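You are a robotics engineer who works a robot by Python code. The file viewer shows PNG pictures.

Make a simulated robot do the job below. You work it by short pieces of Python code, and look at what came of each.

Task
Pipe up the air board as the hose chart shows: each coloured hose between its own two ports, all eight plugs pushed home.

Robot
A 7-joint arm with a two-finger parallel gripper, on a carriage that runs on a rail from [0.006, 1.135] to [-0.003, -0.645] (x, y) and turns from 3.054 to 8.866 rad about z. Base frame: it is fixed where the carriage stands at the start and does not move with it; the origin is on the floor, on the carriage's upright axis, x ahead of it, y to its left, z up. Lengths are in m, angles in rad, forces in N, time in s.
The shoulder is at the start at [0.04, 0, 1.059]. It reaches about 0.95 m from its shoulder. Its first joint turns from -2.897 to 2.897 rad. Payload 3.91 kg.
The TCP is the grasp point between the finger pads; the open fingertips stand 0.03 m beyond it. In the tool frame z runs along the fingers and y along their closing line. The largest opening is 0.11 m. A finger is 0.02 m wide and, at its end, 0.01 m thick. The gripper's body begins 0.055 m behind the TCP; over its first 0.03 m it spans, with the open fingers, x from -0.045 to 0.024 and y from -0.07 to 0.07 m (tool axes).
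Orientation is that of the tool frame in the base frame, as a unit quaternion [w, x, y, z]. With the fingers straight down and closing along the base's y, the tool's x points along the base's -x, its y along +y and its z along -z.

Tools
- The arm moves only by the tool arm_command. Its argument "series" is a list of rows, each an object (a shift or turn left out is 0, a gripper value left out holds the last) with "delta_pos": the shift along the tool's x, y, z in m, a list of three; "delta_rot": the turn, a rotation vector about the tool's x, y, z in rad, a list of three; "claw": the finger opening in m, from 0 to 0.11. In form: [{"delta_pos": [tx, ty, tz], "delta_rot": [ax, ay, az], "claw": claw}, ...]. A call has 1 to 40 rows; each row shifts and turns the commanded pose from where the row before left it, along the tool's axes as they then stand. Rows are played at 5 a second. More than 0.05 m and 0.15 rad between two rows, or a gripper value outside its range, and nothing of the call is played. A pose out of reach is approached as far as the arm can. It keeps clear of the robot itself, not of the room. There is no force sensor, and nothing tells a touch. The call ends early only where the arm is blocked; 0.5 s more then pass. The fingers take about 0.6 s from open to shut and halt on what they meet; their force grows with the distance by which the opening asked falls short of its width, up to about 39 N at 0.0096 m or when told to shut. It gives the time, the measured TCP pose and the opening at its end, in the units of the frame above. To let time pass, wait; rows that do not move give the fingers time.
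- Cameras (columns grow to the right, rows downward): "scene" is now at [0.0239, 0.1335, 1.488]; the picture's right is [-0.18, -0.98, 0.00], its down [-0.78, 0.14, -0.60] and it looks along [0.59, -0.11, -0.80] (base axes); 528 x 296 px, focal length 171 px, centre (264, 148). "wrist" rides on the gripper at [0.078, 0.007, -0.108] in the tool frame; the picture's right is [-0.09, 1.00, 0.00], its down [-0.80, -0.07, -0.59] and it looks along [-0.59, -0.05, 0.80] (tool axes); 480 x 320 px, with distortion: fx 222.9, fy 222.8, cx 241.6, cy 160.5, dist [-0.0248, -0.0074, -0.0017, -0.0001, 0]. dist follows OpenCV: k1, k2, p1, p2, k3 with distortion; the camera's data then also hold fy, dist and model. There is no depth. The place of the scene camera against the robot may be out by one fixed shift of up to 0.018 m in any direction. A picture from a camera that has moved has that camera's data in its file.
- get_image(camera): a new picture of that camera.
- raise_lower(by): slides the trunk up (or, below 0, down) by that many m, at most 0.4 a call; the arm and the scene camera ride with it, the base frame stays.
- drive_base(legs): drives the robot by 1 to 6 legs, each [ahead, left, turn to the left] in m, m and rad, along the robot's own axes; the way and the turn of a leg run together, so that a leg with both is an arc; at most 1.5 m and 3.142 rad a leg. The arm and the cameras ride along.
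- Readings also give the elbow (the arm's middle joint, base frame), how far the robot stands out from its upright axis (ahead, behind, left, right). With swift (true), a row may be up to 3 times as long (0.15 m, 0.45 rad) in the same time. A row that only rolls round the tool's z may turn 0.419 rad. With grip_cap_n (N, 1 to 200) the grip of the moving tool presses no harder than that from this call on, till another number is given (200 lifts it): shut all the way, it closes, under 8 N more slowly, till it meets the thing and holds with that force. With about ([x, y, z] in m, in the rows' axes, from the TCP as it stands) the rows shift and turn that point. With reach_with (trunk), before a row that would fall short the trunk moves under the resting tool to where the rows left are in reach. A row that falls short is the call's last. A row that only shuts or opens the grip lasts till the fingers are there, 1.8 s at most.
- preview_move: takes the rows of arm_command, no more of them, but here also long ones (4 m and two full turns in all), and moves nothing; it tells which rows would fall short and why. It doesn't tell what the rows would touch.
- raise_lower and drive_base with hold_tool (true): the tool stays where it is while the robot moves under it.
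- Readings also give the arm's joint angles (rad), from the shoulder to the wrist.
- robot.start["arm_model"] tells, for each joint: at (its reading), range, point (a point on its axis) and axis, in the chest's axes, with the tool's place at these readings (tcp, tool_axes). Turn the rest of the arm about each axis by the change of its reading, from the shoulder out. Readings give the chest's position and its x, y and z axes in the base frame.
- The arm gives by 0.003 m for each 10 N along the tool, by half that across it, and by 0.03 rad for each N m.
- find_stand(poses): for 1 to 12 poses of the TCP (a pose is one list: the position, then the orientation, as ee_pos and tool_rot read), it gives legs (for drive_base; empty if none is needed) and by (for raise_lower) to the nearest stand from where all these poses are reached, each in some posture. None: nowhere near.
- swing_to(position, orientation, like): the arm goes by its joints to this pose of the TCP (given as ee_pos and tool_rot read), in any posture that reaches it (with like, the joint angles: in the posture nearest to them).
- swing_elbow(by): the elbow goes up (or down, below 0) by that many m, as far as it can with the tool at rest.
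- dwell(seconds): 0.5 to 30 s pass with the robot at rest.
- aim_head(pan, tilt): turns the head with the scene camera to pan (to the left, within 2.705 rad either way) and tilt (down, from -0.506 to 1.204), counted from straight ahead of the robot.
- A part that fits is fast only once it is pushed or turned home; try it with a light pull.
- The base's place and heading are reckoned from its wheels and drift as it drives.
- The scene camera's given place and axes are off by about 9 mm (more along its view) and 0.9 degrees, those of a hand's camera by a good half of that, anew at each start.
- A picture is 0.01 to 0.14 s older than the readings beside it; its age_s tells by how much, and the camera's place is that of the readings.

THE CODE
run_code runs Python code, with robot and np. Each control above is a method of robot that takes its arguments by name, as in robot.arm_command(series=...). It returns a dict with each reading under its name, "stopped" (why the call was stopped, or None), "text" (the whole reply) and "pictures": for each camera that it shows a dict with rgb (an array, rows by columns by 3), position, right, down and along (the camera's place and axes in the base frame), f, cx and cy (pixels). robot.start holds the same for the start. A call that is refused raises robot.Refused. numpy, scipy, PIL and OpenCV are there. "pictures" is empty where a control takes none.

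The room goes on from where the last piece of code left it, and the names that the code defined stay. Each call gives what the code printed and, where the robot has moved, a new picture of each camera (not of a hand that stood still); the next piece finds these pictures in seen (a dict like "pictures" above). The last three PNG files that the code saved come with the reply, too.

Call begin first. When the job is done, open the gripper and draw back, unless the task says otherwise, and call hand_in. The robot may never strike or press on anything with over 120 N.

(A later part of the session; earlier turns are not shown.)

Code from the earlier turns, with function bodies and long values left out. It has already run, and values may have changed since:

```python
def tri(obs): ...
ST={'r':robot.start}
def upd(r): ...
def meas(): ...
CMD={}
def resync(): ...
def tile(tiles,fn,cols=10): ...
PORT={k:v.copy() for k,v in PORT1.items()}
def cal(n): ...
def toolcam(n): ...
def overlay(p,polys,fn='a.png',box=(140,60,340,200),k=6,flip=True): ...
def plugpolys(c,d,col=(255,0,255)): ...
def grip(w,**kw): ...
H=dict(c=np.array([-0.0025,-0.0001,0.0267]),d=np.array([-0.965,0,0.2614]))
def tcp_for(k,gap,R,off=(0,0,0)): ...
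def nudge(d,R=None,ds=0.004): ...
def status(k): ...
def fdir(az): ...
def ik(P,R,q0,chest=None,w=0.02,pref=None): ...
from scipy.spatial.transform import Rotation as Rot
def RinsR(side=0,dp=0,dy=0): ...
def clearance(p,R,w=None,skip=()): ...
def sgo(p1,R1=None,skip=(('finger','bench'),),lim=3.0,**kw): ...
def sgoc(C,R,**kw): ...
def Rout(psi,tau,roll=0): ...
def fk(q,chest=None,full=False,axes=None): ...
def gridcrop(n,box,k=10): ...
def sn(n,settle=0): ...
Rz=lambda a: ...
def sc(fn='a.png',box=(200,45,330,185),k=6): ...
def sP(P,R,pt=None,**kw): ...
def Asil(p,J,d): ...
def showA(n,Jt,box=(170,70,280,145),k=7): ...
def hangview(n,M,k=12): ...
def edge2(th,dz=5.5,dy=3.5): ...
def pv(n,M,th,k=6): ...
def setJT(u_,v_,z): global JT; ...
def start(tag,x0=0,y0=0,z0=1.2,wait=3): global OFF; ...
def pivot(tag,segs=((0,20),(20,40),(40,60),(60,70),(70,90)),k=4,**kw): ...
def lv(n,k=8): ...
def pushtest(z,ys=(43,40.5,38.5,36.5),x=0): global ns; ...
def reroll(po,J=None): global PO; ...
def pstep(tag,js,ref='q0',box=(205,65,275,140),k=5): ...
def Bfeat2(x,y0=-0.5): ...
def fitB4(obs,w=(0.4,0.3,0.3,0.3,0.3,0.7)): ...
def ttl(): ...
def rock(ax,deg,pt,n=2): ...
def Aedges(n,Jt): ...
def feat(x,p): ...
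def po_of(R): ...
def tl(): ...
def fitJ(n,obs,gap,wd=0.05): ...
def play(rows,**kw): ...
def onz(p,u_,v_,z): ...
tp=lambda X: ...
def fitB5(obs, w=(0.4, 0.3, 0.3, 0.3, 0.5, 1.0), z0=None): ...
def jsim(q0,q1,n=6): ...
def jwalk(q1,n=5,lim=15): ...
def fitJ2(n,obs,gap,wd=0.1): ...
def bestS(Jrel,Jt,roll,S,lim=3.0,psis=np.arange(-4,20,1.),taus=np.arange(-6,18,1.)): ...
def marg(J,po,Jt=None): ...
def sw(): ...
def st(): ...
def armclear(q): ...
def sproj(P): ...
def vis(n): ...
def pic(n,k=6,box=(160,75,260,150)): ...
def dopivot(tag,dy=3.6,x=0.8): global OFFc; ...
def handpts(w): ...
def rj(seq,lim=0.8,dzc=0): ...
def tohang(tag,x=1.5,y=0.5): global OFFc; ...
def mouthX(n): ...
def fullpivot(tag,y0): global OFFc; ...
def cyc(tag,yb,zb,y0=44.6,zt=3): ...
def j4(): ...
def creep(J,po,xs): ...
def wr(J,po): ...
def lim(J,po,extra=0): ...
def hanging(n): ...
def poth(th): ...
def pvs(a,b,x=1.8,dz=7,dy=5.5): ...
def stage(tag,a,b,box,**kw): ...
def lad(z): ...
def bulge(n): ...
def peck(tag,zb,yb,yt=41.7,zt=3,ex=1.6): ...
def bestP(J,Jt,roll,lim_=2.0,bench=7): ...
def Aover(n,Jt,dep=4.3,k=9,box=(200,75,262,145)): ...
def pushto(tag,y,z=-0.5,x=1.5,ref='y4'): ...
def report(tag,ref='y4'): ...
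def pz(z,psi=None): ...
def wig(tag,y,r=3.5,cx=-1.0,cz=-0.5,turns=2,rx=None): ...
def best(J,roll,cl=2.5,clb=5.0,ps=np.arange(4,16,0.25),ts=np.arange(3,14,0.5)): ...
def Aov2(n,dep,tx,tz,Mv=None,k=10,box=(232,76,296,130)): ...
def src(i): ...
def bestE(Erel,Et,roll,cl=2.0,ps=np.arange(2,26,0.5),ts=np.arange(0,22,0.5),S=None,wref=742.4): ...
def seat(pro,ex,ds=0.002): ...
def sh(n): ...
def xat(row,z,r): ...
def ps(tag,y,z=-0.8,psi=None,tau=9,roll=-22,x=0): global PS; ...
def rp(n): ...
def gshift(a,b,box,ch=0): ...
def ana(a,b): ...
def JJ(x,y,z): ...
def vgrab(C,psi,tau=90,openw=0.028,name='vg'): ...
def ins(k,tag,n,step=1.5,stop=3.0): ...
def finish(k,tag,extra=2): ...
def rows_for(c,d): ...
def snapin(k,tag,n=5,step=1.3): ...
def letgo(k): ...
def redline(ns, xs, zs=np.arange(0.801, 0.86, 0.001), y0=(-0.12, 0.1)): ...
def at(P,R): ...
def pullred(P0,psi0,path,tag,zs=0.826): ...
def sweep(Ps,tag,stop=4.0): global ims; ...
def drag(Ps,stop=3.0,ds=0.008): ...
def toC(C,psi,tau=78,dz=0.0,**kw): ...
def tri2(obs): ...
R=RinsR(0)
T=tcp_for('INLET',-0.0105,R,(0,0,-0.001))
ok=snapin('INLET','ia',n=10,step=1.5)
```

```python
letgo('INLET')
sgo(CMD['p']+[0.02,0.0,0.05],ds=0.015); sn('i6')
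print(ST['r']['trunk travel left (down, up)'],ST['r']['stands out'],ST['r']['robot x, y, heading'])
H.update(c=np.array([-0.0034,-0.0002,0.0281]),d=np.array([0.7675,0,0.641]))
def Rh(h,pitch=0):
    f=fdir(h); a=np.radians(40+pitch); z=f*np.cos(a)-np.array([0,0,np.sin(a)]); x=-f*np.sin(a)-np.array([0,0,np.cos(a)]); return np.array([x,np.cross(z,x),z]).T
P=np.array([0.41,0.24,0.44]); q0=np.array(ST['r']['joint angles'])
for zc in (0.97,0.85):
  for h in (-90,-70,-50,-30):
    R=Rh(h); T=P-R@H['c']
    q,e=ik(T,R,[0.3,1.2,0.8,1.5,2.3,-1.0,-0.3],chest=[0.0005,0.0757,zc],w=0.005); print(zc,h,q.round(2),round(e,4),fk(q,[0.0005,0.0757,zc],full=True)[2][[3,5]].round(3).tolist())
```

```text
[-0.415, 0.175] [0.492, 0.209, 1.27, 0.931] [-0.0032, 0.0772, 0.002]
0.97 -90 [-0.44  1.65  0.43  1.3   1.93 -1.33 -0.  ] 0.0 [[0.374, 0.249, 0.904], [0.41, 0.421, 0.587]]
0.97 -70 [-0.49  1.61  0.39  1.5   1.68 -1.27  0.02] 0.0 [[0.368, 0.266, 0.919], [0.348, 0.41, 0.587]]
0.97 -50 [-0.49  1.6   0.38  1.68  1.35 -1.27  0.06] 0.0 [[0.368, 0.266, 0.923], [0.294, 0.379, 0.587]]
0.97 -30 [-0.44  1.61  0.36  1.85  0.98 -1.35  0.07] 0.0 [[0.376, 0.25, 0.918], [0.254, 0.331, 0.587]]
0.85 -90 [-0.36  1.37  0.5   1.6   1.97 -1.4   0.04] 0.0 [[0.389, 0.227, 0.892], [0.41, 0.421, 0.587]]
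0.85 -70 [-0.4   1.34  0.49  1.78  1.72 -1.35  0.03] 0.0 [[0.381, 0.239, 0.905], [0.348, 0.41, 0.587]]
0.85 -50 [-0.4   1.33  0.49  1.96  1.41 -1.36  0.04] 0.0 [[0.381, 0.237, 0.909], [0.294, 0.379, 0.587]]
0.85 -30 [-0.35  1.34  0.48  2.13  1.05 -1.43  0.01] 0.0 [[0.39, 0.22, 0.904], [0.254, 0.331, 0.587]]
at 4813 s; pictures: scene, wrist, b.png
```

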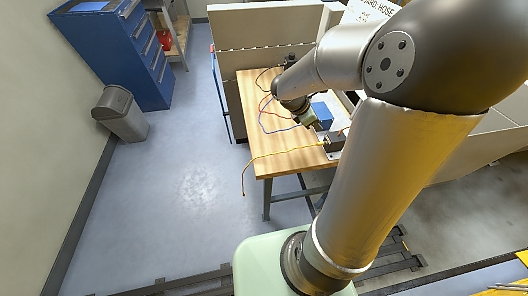

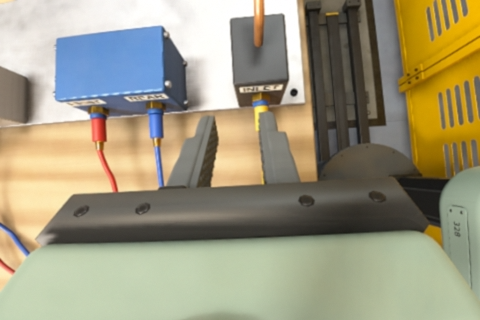

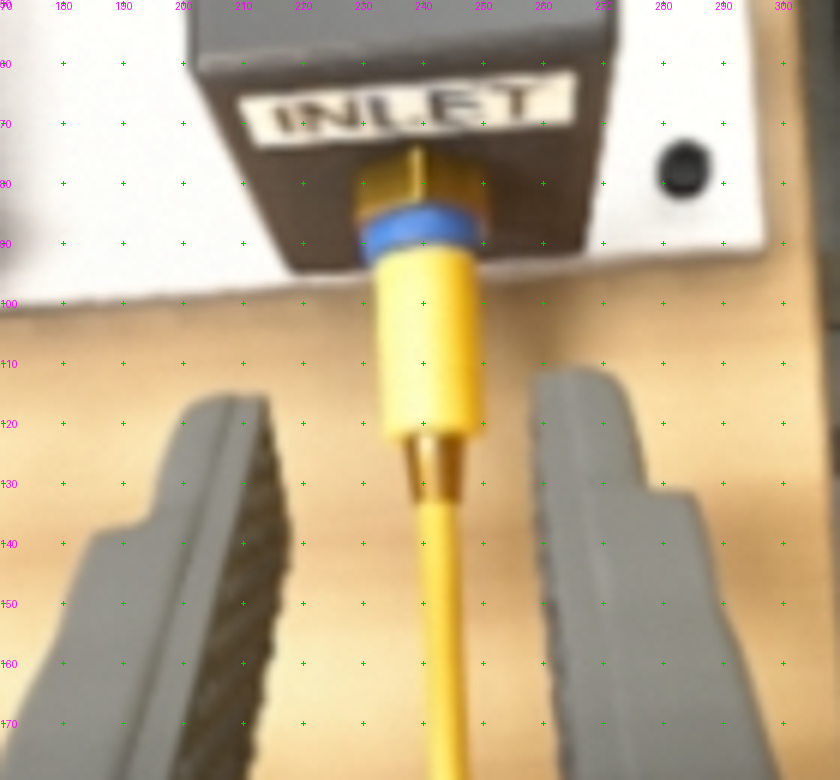

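```python
def seg_clear(q,ch):
    p,R,pts=fk(q,ch,full=True); lo,hi=np.array([0.345,-0.42,0.74]),np.array([1.125,0.177,0.80]); out=[]
    for a_,b_ in ((pts[1],pts[3]),(pts[3],pts[5]),(pts[5],p-0.06*R[:,2])):
        W=a_+np.linspace(0,1,12)[:,None]*(b_-a_); out.append(round(float(np.linalg.norm(np.maximum(np.maximum(lo-W,W-hi),0),axis=1).min()),3))
    return out
for yc in (0.40,0.50):
  ch=[0.002,yc,0.97]; q=np.array([0.0,1.2,0.6,1.5,2.3,-1.0,-0.3]); print(yc)
  for Pp,R in (((0.45,0.33,0.80),Rh(-90,20)),((0.41,0.33,0.60),Rh(-90)),((0.41,0.30,0.45),Rh(-90)),((0.41,0.24,0.44),Rh(-90)),((0.41,0.24,0.44),Rh(-110)),((0.41,0.24,0.44),Rh(-70)),((0.56,0.26,0.60),Rot.from_rotvec([0,-0.7,0]).as_matrix()@Rh(-90)),((0.62,0.26,0.85),Rout(30,60,30))):
    T=np.array(Pp)-R@H['c']; q,e=ik(T,R,q,chest=ch,w=0.005); print(Pp,q.round(2),round(e,4),fk(q,ch,full=True)[2][[3,5]].round(2).tolist(),seg_clear(q,ch))
```

```text
0.4
(0.45, 0.33, 0.8) [ 0.33  0.51  0.53  2.17  2.11 -0.94 -0.6 ] 0.0 [[0.25, 0.35, 1.29], [0.45, 0.45, 1.0]] [0.409, 0.338, 0.213]
(0.41, 0.33, 0.6) [-0.04  1.13  0.26  2.07  1.68 -1.1   0.09] 0.0 [[0.4, 0.42, 1.1], [0.41, 0.51, 0.75]] [0.353, 0.311, 0.239]
(0.41, 0.3, 0.45) [-0.04  1.51  0.16  1.76  1.54 -1.04  0.16] 0.0 [[0.42, 0.42, 0.95], [0.41, 0.48, 0.6]] [0.288, 0.267, 0.305]
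(0.41, 0.24, 0.44) [ 0.03  1.53  0.08  1.75  1.44 -0.97  0.17] 0.0 [[0.42, 0.39, 0.95], [0.41, 0.42, 0.59]] [0.26, 0.225, 0.274]
(0.41, 0.24, 0.44) [ 0.16  1.55  0.2   1.58  1.75 -1.07  0.03] 0.0 [[0.42, 0.35, 0.94], [0.47, 0.41, 0.59]] [0.22, 0.192, 0.269]
(0.41, 0.24, 0.44) [ 0.08  1.55  0.09  1.91  1.   -1.1   0.28] 0.0 [[0.42, 0.37, 0.94], [0.35, 0.41, 0.59]] [0.241, 0.21, 0.269]
(0.56, 0.26, 0.6) [ 0.12  1.23  0.23  1.88  1.1  -1.23  0.68] 0.0 [[0.41, 0.36, 1.06], [0.47, 0.44, 0.71]] [0.31, 0.239, 0.182]
(0.62, 0.26, 0.85) [ 0.59  0.54  0.53  1.9   2.05 -0.48  1.78] 0.0 [[0.24, 0.29, 1.28], [0.52, 0.32, 1.05]] [0.405, 0.289, 0.164]
0.5
(0.45, 0.33, 0.8) [ 0.48  0.49  0.42  2.17  2.03 -0.82 -0.77] 0.0 [[0.23, 0.42, 1.29], [0.45, 0.45, 1.0]] [0.467, 0.338, 0.213]
(0.41, 0.33, 0.6) [ 0.18  1.12  0.21  2.11  1.45 -1.07  0.07] 0.0 [[0.4, 0.44, 1.1], [0.41, 0.51, 0.75]] [0.39, 0.318, 0.239]
(0.41, 0.3, 0.45) [ 0.19  1.51  0.13  1.78  1.31 -1.03  0.14] 0.0 [[0.42, 0.43, 0.96], [0.41, 0.48, 0.6]] [0.299, 0.274, 0.305]
(0.41, 0.24, 0.44) [ 0.27  1.53  0.05  1.73  1.23 -0.96  0.12] 0.0 [[0.41, 0.4, 0.95], [0.41, 0.42, 0.59]] [0.268, 0.231, 0.274]
(0.41, 0.24, 0.44) [ 0.37  1.55  0.19  1.55  1.58 -1.06 -0.05] 0.0 [[0.4, 0.37, 0.94], [0.47, 0.41, 0.59]] [0.236, 0.206, 0.269]
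(0.41, 0.24, 0.44) [ 0.36  1.54  0.06  1.88  0.76 -1.11  0.19] 0.0 [[0.4, 0.37, 0.94], [0.35, 0.41, 0.59]] [0.238, 0.206, 0.269]
(0.56, 0.26, 0.6) [ 0.42  1.25  0.3   1.88  0.85 -1.24  0.59] 0.0 [[0.39, 0.36, 1.06], [0.47, 0.44, 0.71]] [0.315, 0.237, 0.182]
(0.62, 0.26, 0.85) [ 1.12  0.84  1.08  1.8   1.72 -0.76  1.7 ] 0.0 [[0.2, 0.25, 1.21], [0.52, 0.32, 1.05]] [0.414, 0.289, 0.164]
at 4813 s; pictures: none, as the robot has not moved
```

```python
sgo([0.52,0.08,1.0],Rout(20,80,0),ds=0.03,claw=0.06)
r=upd(robot.drive_base(legs=[[0,0.325,0]])); print(r['text'][:300]); resync(); st()
sgo([0.48,0.40,0.90],Rout(-60,92,0),ds=0.03); st()
sgo([0.43,0.38,0.76],Rout(-90,115,0),ds=0.03); sn('k0'); st(); print(ST['r']['elbow'])
```

```text
time_s: 4817.6
ee_pos: [0.5219, 0.4098, 1.0008]
tool_rot: [0.012, 0.981, -0.173, 0.085]
grip_width: 0.0595
joint angles: [0.602, 0.248, 0.738, 1.862, 2.85, -0.955, 0.606]
elbow: [0.1533, 0.3608, 1.3318]
trunk travel left (down, up): [-0.415, 0.175]
robot x, y, heading: [0.0007, 0.4071, -0.005]
stand
J [-514.4  529.4   83.7] cmd [-514.4  529.4   83.7] po [18.4 80.1  1.6] q [ 0.6   0.25  0.74  1.86  2.85 -0.96  0.61] sw 502.7 [0.0025 0.4087 0.9706]
J [-569.2  525.7  -18.3] cmd [-570.2  526.2  -18.7] po [ 111.1   88.1 -171. ] q [ 0.96  0.65  1.25  2.01  2.39 -1.06 -0.39] sw 460.5 [0.0025 0.4092 0.9707]
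J [-621.4  480.7 -155. ] cmd [-621.7  480.1 -154.6] po [  89.6   65.2 -179.7] q [ 0.6   0.81  0.89  2.23  1.81 -1.08 -0.31] sw 392.7 [0.0024 0.4092 0.9708]
[0.2967, 0.268, 1.2172]
at 4822 s; pictures: scene, wrist
```

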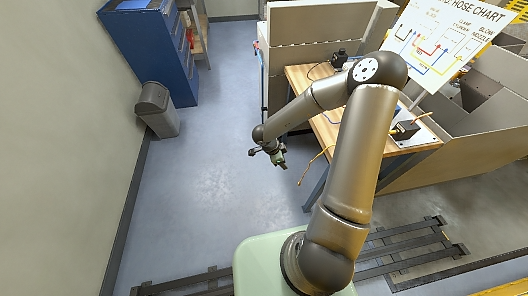

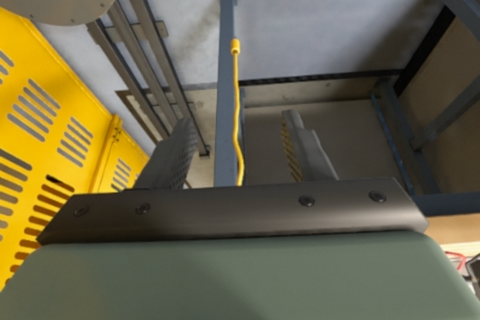

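```python
def sq(): 
    q=np.array(ST['r']['joint angles']); print('q',q.round(2),'elbow',ST['r']['elbow'],'clr',seg_clear(q,ST['r']['chest position']))
sgo([0.42,0.37,0.66],Rout(-90,128,0),ds=0.025); sq()
sgo([0.415,0.36,0.57],Rout(-90,136,0),ds=0.025); sq(); sn('k1')
```

```text
q [ 0.36  1.07  0.65  2.16  1.56 -1.22 -0.02] elbow [0.3729, 0.3029, 1.1257] clr [0.328, 0.281, 0.233]
q [ 0.22  1.32  0.49  2.    1.46 -1.29  0.1 ] elbow [0.412, 0.3438, 1.0336] clr [0.284, 0.253, 0.259]
at 4825 s; pictures: scene, wrist
```

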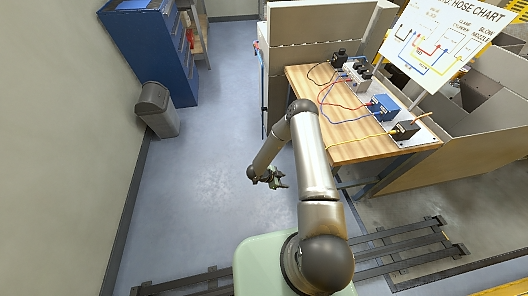

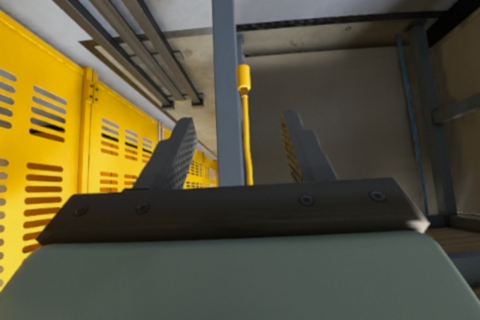

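```python
print(tri([(cal('k0'),235.7,46),(cal('k1'),244,78)]))
sgo([0.40,0.335,0.49],Rh(-75),ds=0.02); sq(); sn('k2')
sgo([0.45,0.325,0.49],Rh(-115),ds=0.02); sq(); sn('k3')
tile([gridcrop(n,(190,50,300,180),6) for n in ('k2','k3')],'a.png',2)
```

```text
(array([0.4206, 0.2517, 0.4684]), [0.0004, 0.0004])
q [ 0.15  1.54  0.32  1.93  1.14 -1.3   0.18] elbow [0.4178, 0.3608, 0.9553] clr [0.243, 0.229, 0.293]
q [ 0.28  1.57  0.5   1.51  1.71 -1.38  0.01] elbow [0.415, 0.3198, 0.934] clr [0.196, 0.186, 0.284]
at 4829 s; pictures: scene, wrist, a.png
```

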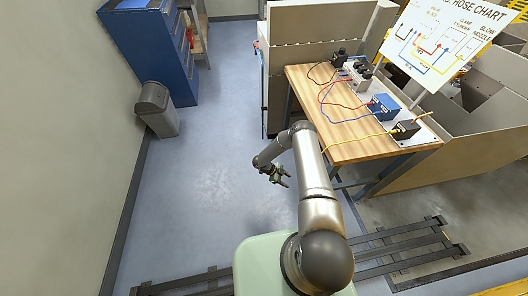

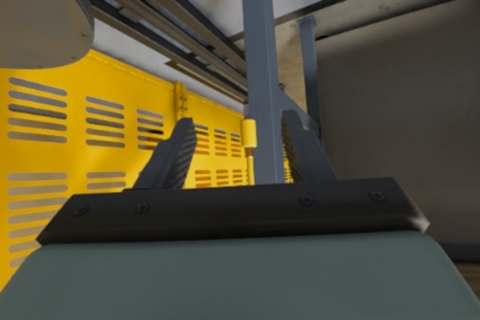

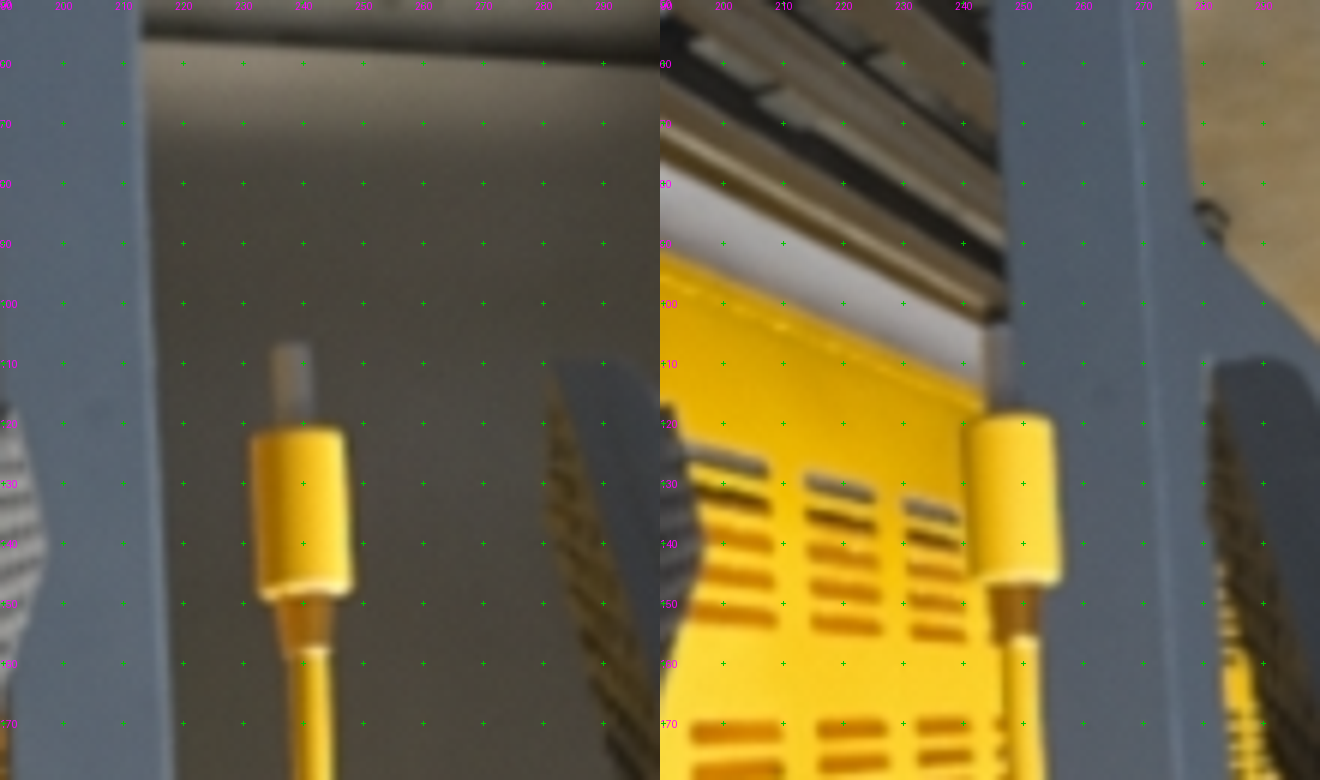

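```python
O={'k2':[(238.2,106.7),(239,122.2),(240.4,148.4),(241,158.2)],'k3':[(246.8,103.7),(247.6,119.8),(248.7,146.2),(249.2,155.6)]}
Xs=[]
for i in range(4):
    X,e=tri([(cal(n),*O[n][i]) for n in O]); Xs.append(X); print(X,e)
Cy=(Xs[1]+Xs[2])/2; dy_=Xs[0]-Xs[3]; dy_/=np.linalg.norm(dy_); print(Cy,dy_)
def Rgr(h,d):
    R=Rh(h); v=R@H['d']; v/=np.linalg.norm(v); w=np.cross(v,d); return Rot.from_rotvec(w/np.linalg.norm(w)*np.arcsin(np.linalg.norm(w))).as_matrix()@R
R=Rgr(-95,dy_); T=Cy-R@H['c']
sgo(T+[0,0.03,0.005],R,ds=0.012,claw=0.04); upd(robot.dwell(seconds=0.5)); sn('k4'); sq()
tile([overlay(cal(n),plugpolys(Cy,dy_),None,box=(205,85,275,180),k=7,flip=False) for n in ('k2','k3','k4')],'a.png',3)
```

```text
[0.4185 0.2458 0.4345] [0.0002, 0.0002]
[0.4184 0.246  0.4506] [0.0003, 0.0003]
[0.4184 0.2467 0.477 ] [0.0, 0.0]
[0.4185 0.2469 0.4865] [0.0003, 0.0003]
[0.4184 0.2464 0.4638] [-0.0004 -0.0218 -0.9998]
q [ 0.25  1.53  0.38  1.74  1.41 -1.29  0.08] elbow [0.4143, 0.3253, 0.9496] clr [0.212, 0.195, 0.276]
at 4830 s; pictures: scene, wrist, a.png
```

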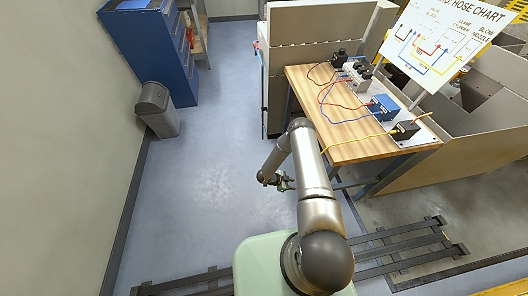

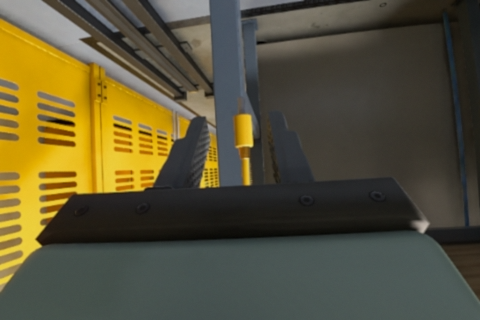

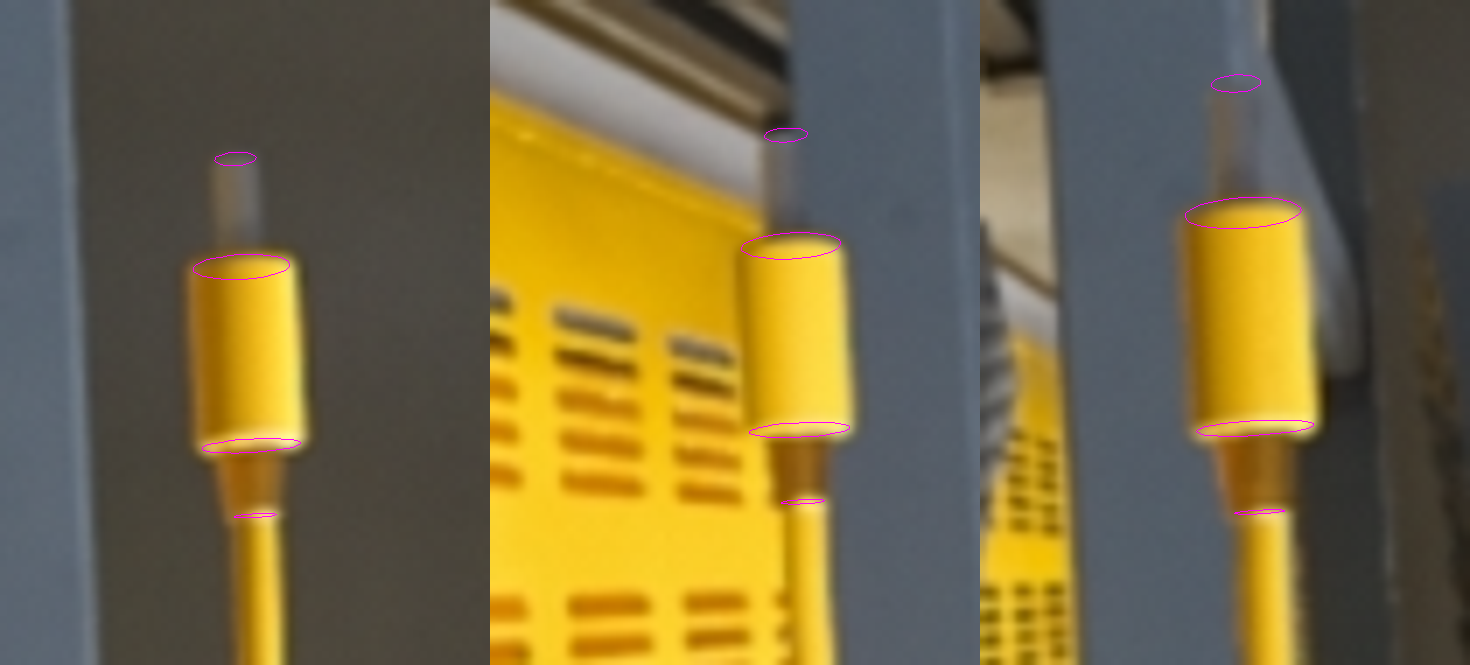

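```python
H['d']=H['d']/np.linalg.norm(H['d'])
H['c']=np.array([-0.0034,-0.0002,0.0281])+0.0012*np.array([0.641,0,-0.7675])+0.0005*H['d']; print(H)
for s_ in (0,-15,-25,-35):
    Rr=RinsR(s_); Tt=tcp_for('BLOW',-0.016,Rr); q,e=ik(Tt,Rr,[0.1,1.0,0.13,1.05,1.94,-0.83,2.49],chest=[0.001,0.077,0.97]); pts=fk(q,[0.001,0.077,0.97],full=True)[2]
    print(s_,clearance(Tt,Rr,0.0136)[:4],q.round(2),round(e,4),round(np.linalg.norm(pts[5]-pts[1]),3))
T=Cy-R@H['c']
sgo(T+[0,0.01,0.001],R,ds=0.008,claw=0.03); sgo(T,R,ds=0.003); nudge(-(meas()[0]-T)*0.6); upd(robot.dwell(seconds=0.8)); sn('k5')
p5=cal('k5'); print('c',p5['Rt'].T@(Cy-p5['t']),'d',p5['Rt'].T@dy_)
tile([overlay(cal('k5'),plugpolys(Cy,dy_),None,box=(205,75,275,180),k=7,flip=False),overlay(toolcam('k5'),plugpolys(H['c'],H['d']),None,box=(205,75,275,180),k=7,flip=False)],'a.png',3)
```

```text
{'c': array([-0.0022, -0.0002,  0.0275]), 'd': array([0.7675, 0.    , 0.641 ])}
0 [(2.0, 'finger', 'cBLOW'), (17.8, 'finger', 'pOPEN'), (18.8, 'finger', 'valve'), (23.1, 'finger', 'cOPEN')] [ 0.13  1.23  0.29  0.55  2.16 -1.44  1.72] 0.0 0.733
-15 [(2.0, 'finger', 'cBLOW'), (18.8, 'finger', 'valve'), (21.1, 'finger', 'pOPEN'), (25.7, 'finger', 'cOPEN')] [ 0.16  1.02  0.24  1.    2.1  -1.1   2.09] 0.0 0.686
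-25 [(2.0, 'finger', 'cBLOW'), (18.8, 'finger', 'valve'), (24.4, 'finger', 'pOPEN'), (26.9, 'finger', 'cOPEN')] [ 0.15  0.94  0.17  1.19  2.01 -0.91  2.35] 0.0 0.656
-35 [(2.0, 'finger', 'cBLOW'), (18.8, 'finger', 'valve'), (24.8, 'finger', 'pOPEN'), (28.1, 'finger', 'cOPEN')] [ 0.1   0.88  0.07  1.34  1.85 -0.74  2.67] 0.0 0.628
c [-0.0024 -0.0012  0.028 ] d [0.767  0.0005 0.6416]
at 4833 s; pictures: scene, wrist, a.png
```

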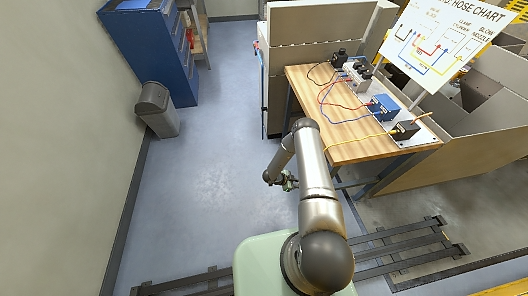

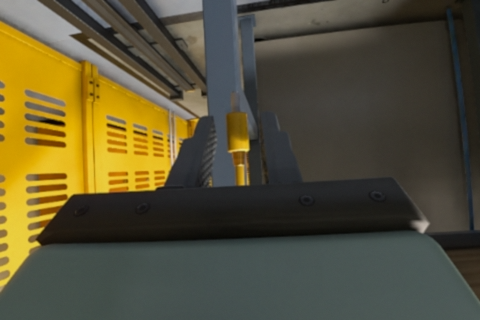

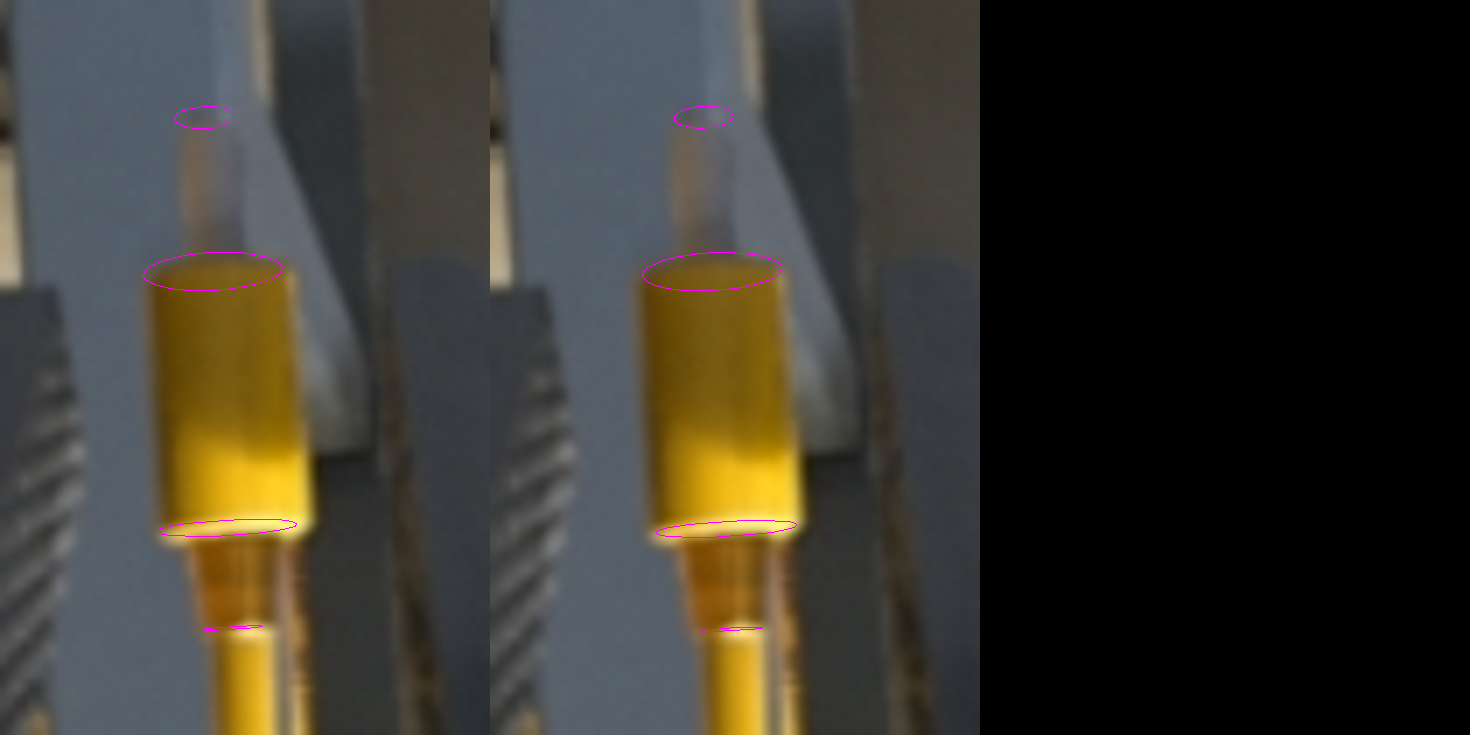

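```python
nudge([0,0,0.001]); upd(robot.dwell(seconds=0.5))
grip(0.0,grip_cap_n=6); sn('k6'); print(ST['r']['grip_width'])
grip(0.0,grip_cap_n=200); upd(robot.dwell(seconds=0.6)); sn('k7'); print(ST['r']['grip_width'])
cs=[cal(n)['Rt'].T@(Cy-cal(n)['t']) for n in ('k6','k7')]; print(cs)
c=np.mean(cs,0); c[1]=-0.0002; H['c']=c-0.0003*H['d']
tile([overlay(toolcam(n),plugpolys(H['c'],H['d']),None,box=(205,75,275,180),k=7,flip=False) for n in ('k6','k7')],'a.png',3)
```

```text
0.0141
0.0131
[array([-0.0006, -0.0005,  0.0281]), array([-0.0006, -0.0005,  0.0281])]
at 4837 s; pictures: scene, wrist, a.png
```

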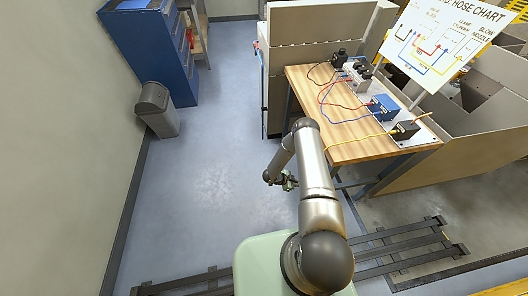

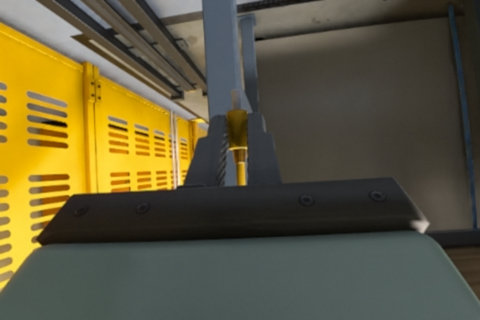

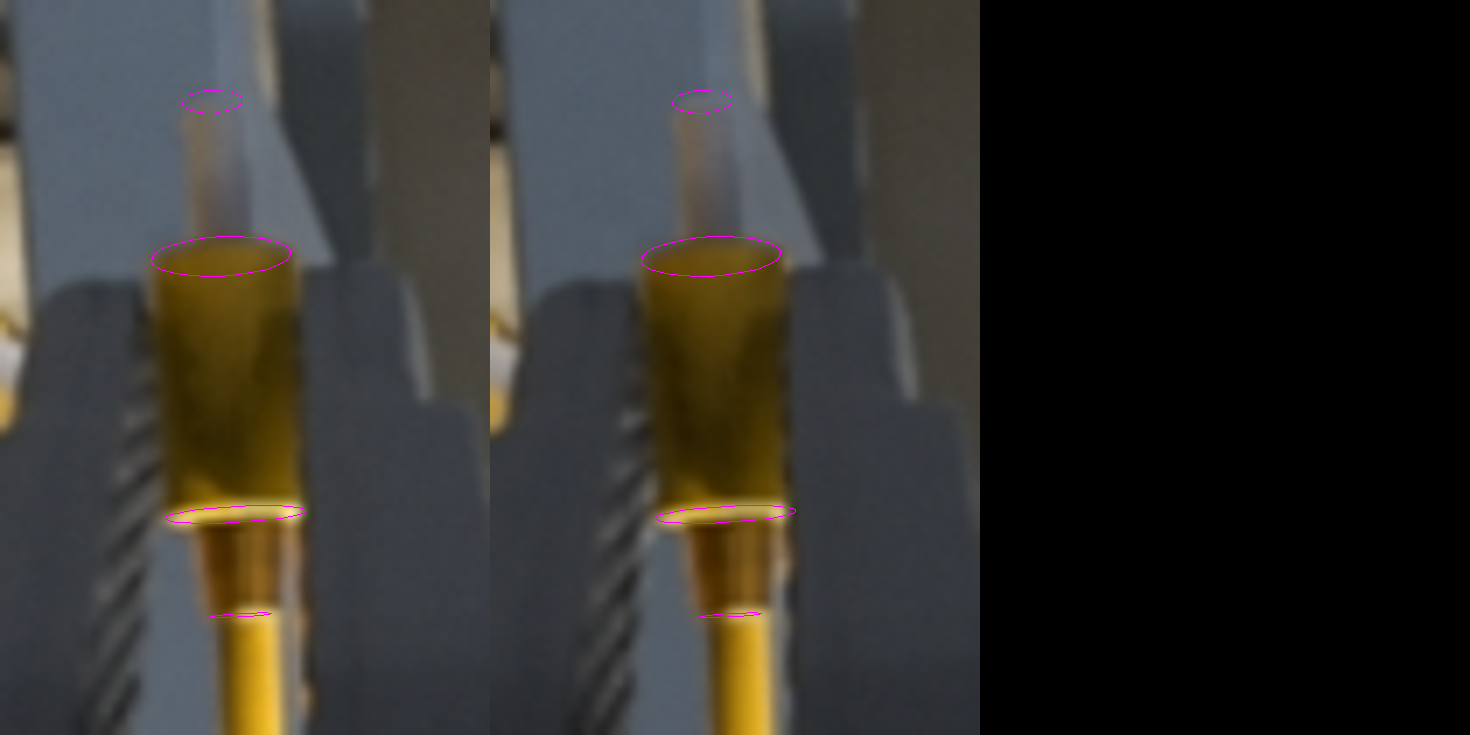

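```python
Ry=lambda a: Rot.from_rotvec([0,-np.radians(a),0]).as_matrix()
def carry(L,ds=0.015):
    for C,R in L:
        sgoc(C,R,ds=ds,da=0.09); lg=(meas()[0]-CMD['p'])*1000; print(C,lg.round(1),ST['r']['grip_width'],end=' '); sq()
        if np.linalg.norm(lg)>4: return False
    return True
carry([((0.45,0.27,0.50),Ry(10)@Rh(-95)),((0.52,0.29,0.58),Ry(30)@Rh(-92)),((0.58,0.29,0.69),Ry(55)@Rh(-90,5)),((0.60,0.28,0.81),Ry(70)@Rot.from_rotvec([0.25,0,0]).as_matrix()@Rh(-90))])
sn('m0'); st(); sc('a.png',box=(240,40,440,220),k=5)
```

```text
(0.45, 0.27, 0.5) [-0.5  0.2 -0. ] 0.0132 q [ 0.27  1.44  0.38  1.82  1.31 -1.26  0.24] elbow [0.4139, 0.3201, 0.9843] clr [0.234, 0.2, 0.245]
(0.52, 0.29, 0.58) [-0.3 -0.4  1.3] 0.0132 q [ 0.23  1.27  0.41  1.92  1.16 -1.33  0.5 ] elbow [0.4098, 0.3357, 1.0495] clr [0.29, 0.239, 0.21]
(0.58, 0.29, 0.69) [ 0.2  0.5 -0.5] 0.0132 q [ 0.26  1.08  0.42  2.05  0.9  -1.4   0.83] elbow [0.3847, 0.3333, 1.1188] clr [0.332, 0.257, 0.177]
(0.6, 0.28, 0.81) [ 1.4  0.2 -0.4] 0.0132 q [ 0.38  0.82  0.45  2.23  0.65 -1.36  1.  ] elbow [0.3303, 0.3112, 1.2052] clr [0.378, 0.251, 0.159]
J [-416.2  385.7  -53.3] cmd [-417.5  385.6  -53. ] po [  37.5   16.1 -101.9] q [ 0.38  0.82  0.45  2.23  0.65 -1.36  1.  ] sw 394.3 [0.0027 0.4091 0.9713]
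at 4845 s; pictures: scene, wrist, a.png
```

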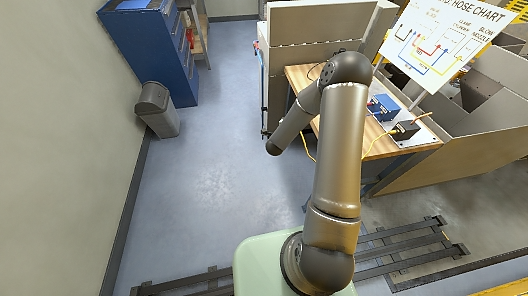

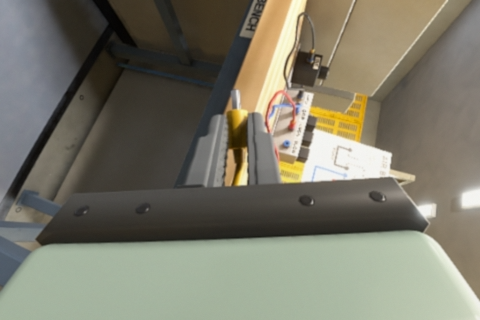

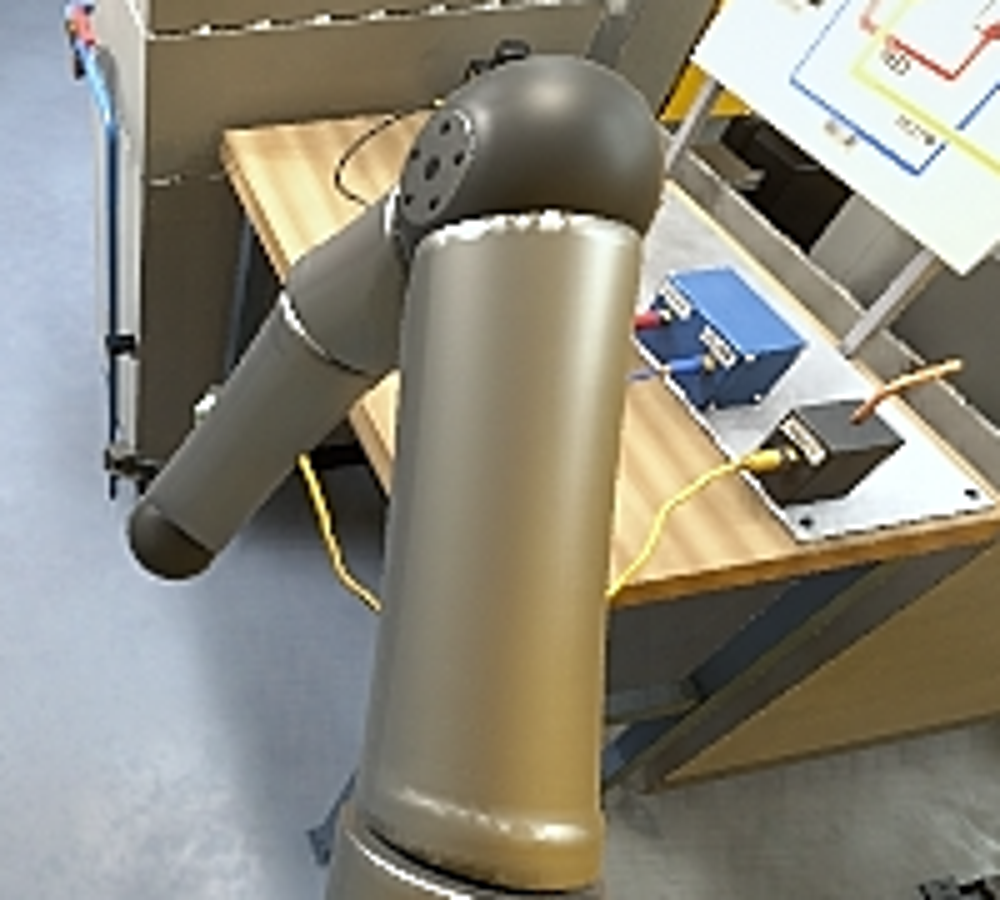

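```python
carry([((0.57,0.28,0.86),Rout(15,45,-35)),((0.53,0.27,0.90),Rout(0,70,0)),((0.51,0.26,0.92),Rout(10,80,0))])
sn('m1'); st(); sc('a.png',box=(240,40,440,220),k=5)
```

```text
(0.57, 0.28, 0.86) [-0.6  0.4  0.9] 0.0132 q [ 0.96  0.47  0.84  2.27  0.84 -0.41  1.54] elbow [0.1749, 0.2669, 1.2982] clr [0.414, 0.27, 0.173]
(0.53, 0.27, 0.9) [-1.4 -0.6  1.2] 0.0132 q [ 1.24  0.48  1.13  2.03  2.52 -0.62  0.22] elbow [0.1349, 0.2392, 1.298] clr [0.416, 0.334, 0.206]
(0.51, 0.26, 0.92) [ 0.7 -1.5 -0.2] 0.0132 q [ 1.19  0.47  1.09  1.92  2.6  -0.87  0.3 ] elbow [0.143, 0.2487, 1.302] clr [0.416, 0.36, 0.223]
J [-528.1  380.2   30.6] cmd [-529.   381.3   30.8] po [ 8.1 79.8  1.6] q [ 1.19  0.47  1.09  1.92  2.6  -0.87  0.3 ] sw 486.6 [0.0028 0.4092 0.9694]
at 4851 s; pictures: scene, wrist, a.png
```

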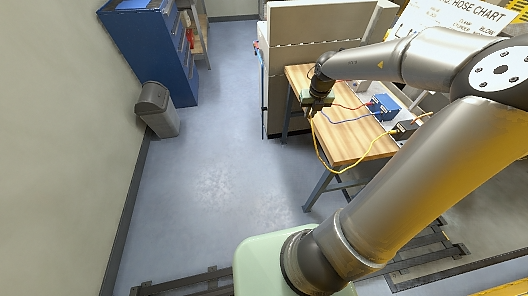

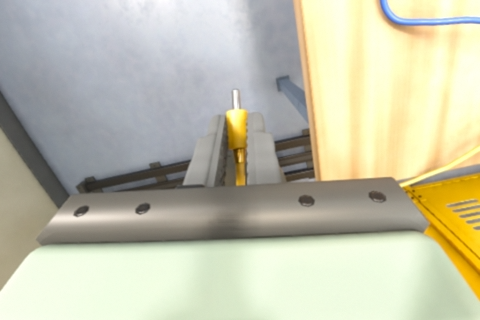

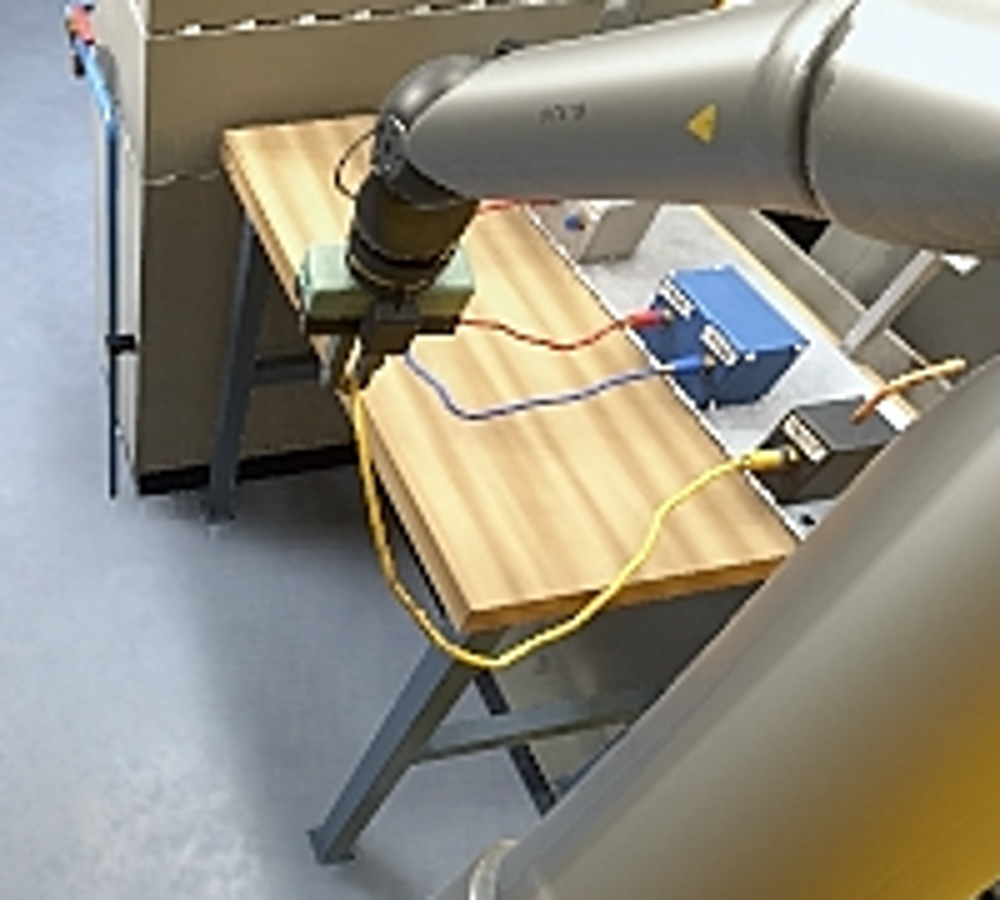

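```python
carry([((0.50,0.27,1.00),Rout(10,70,0)),((0.50,0.27,1.08),Rout(10,60,0))]); sc('b.png',box=(240,20,440,200),k=5)
carry([((0.51,0.25,1.15),Rout(10,52,0))])
sn('m2'); st(); sc('a.png',box=(240,20,440,200),k=5)
```

```text
(0.5, 0.27, 1.0) [ 0.  -0.5 -0.1] 0.0132 q [ 1.6   0.44  1.58  1.97  2.52 -0.89  0.41] elbow [0.0744, 0.2465, 1.3117] clr [0.417, 0.432, 0.299]
(0.5, 0.27, 1.08) [-1.5 -0.6  1.2] 0.0132 q [ 1.86  0.5   1.93  1.94  2.45 -0.93  0.46] elbow [0.0252, 0.234, 1.3087] clr [0.417, 0.497, 0.372]
(0.51, 0.25, 1.15) [-0.3  1.3 -0. ] 0.0132 q [ 1.93  0.53  2.04  1.85  2.4  -0.94  0.44] elbow [0.0127, 0.2314, 1.3085] clr [0.417, 0.538, 0.428]
J [-513.5  370.4  271.3] cmd [-513.2  369.2  271.3] po [10.3 51.9 -0.3] q [ 1.93  0.53  2.04  1.85  2.4  -0.94  0.44] sw 506.5 [0.0029 0.4092 0.9694]
at 4856 s; pictures: scene, wrist, b.png, a.png
```

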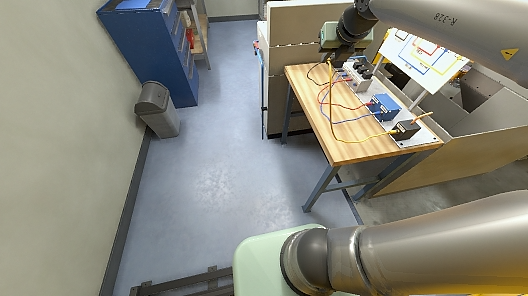

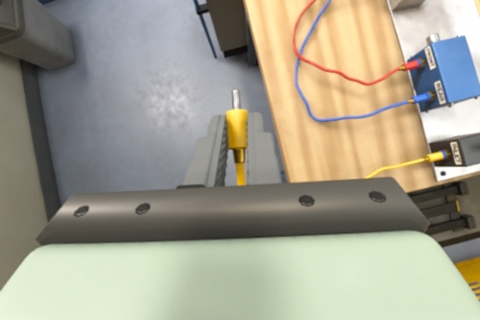

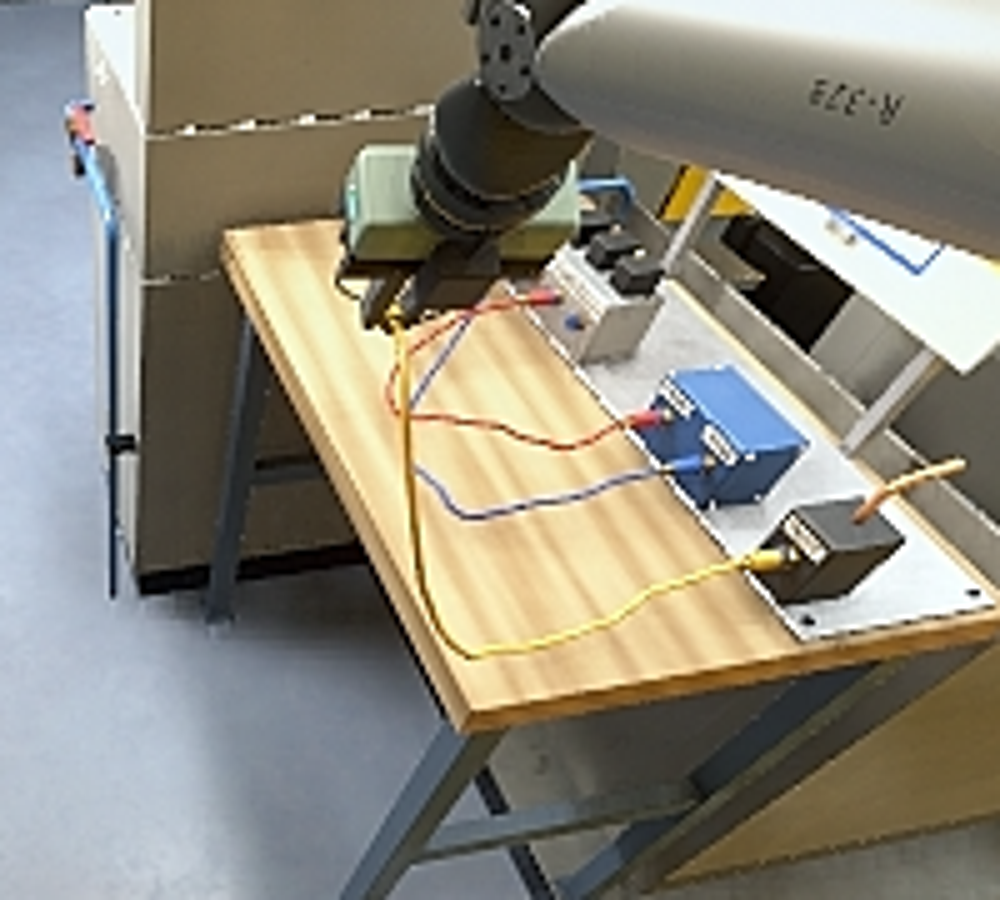

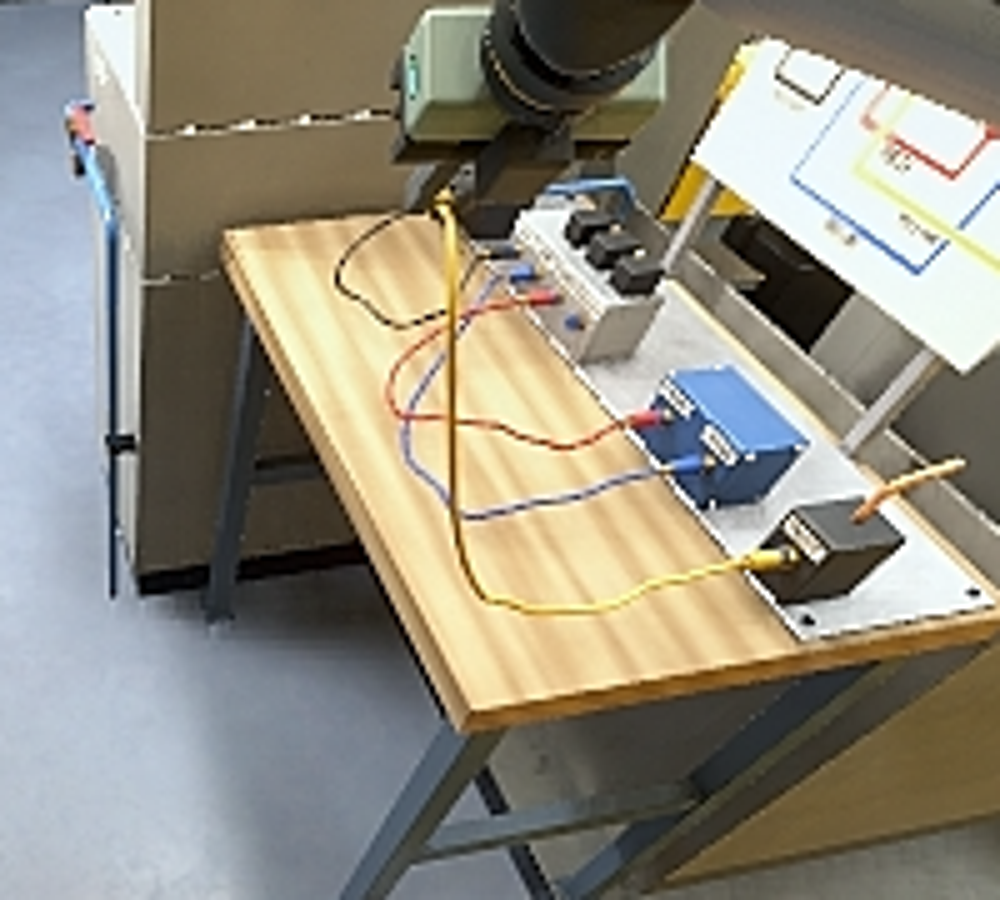

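```python
carry([((0.60,0.21,1.12),Rout(15,50,0)),((0.69,0.18,1.06),Rout(20,50,0))])
r=upd(robot.drive_base(legs=[[0,-0.31,0]],hold_tool=True)); print(r['text'][:120],r['stopped']); resync(); st(); sq()
sn('m3'); sc('a.png',box=(200,20,400,200),k=5)
```

```text
(0.6, 0.21, 1.12) [ 0.9  0.4 -0.5] 0.0132 q [ 1.48  0.49  1.53  1.67  2.34 -0.82  0.48] elbow [0.0972, 0.2297, 1.3041] clr [0.417, 0.504, 0.39]
(0.69, 0.18, 1.06) [ 0.9 -0.3 -0.6] 0.0131 q [ 1.07  0.66  1.17  1.46  2.13 -0.82  0.65] elbow [0.1908, 0.2106, 1.2612] clr [0.403, 0.441, 0.328]
time_s: 4867.0
ee_pos: [0.6757, 0.1914, 1.0816]
tool_rot: [0.059, 0.925, -0.162, 0.338]
grip_width: 0.0131
joint angles: None
J [-332.   299.7  183. ] cmd [-332.   299.7  183. ] po [19.7 49.9  0.1] q [ 0.45  0.56  1.04  1.51  1.99 -1.03  1.23] sw 591.3 [0.0005 0.1044 0.9712]
q [ 0.45  0.56  1.04  1.51  1.99 -1.03  1.23] elbow [0.2505, 0.0419, 1.2793] clr [0.348, 0.444, 0.33]
at 4867 s; pictures: scene, wrist, a.png
```

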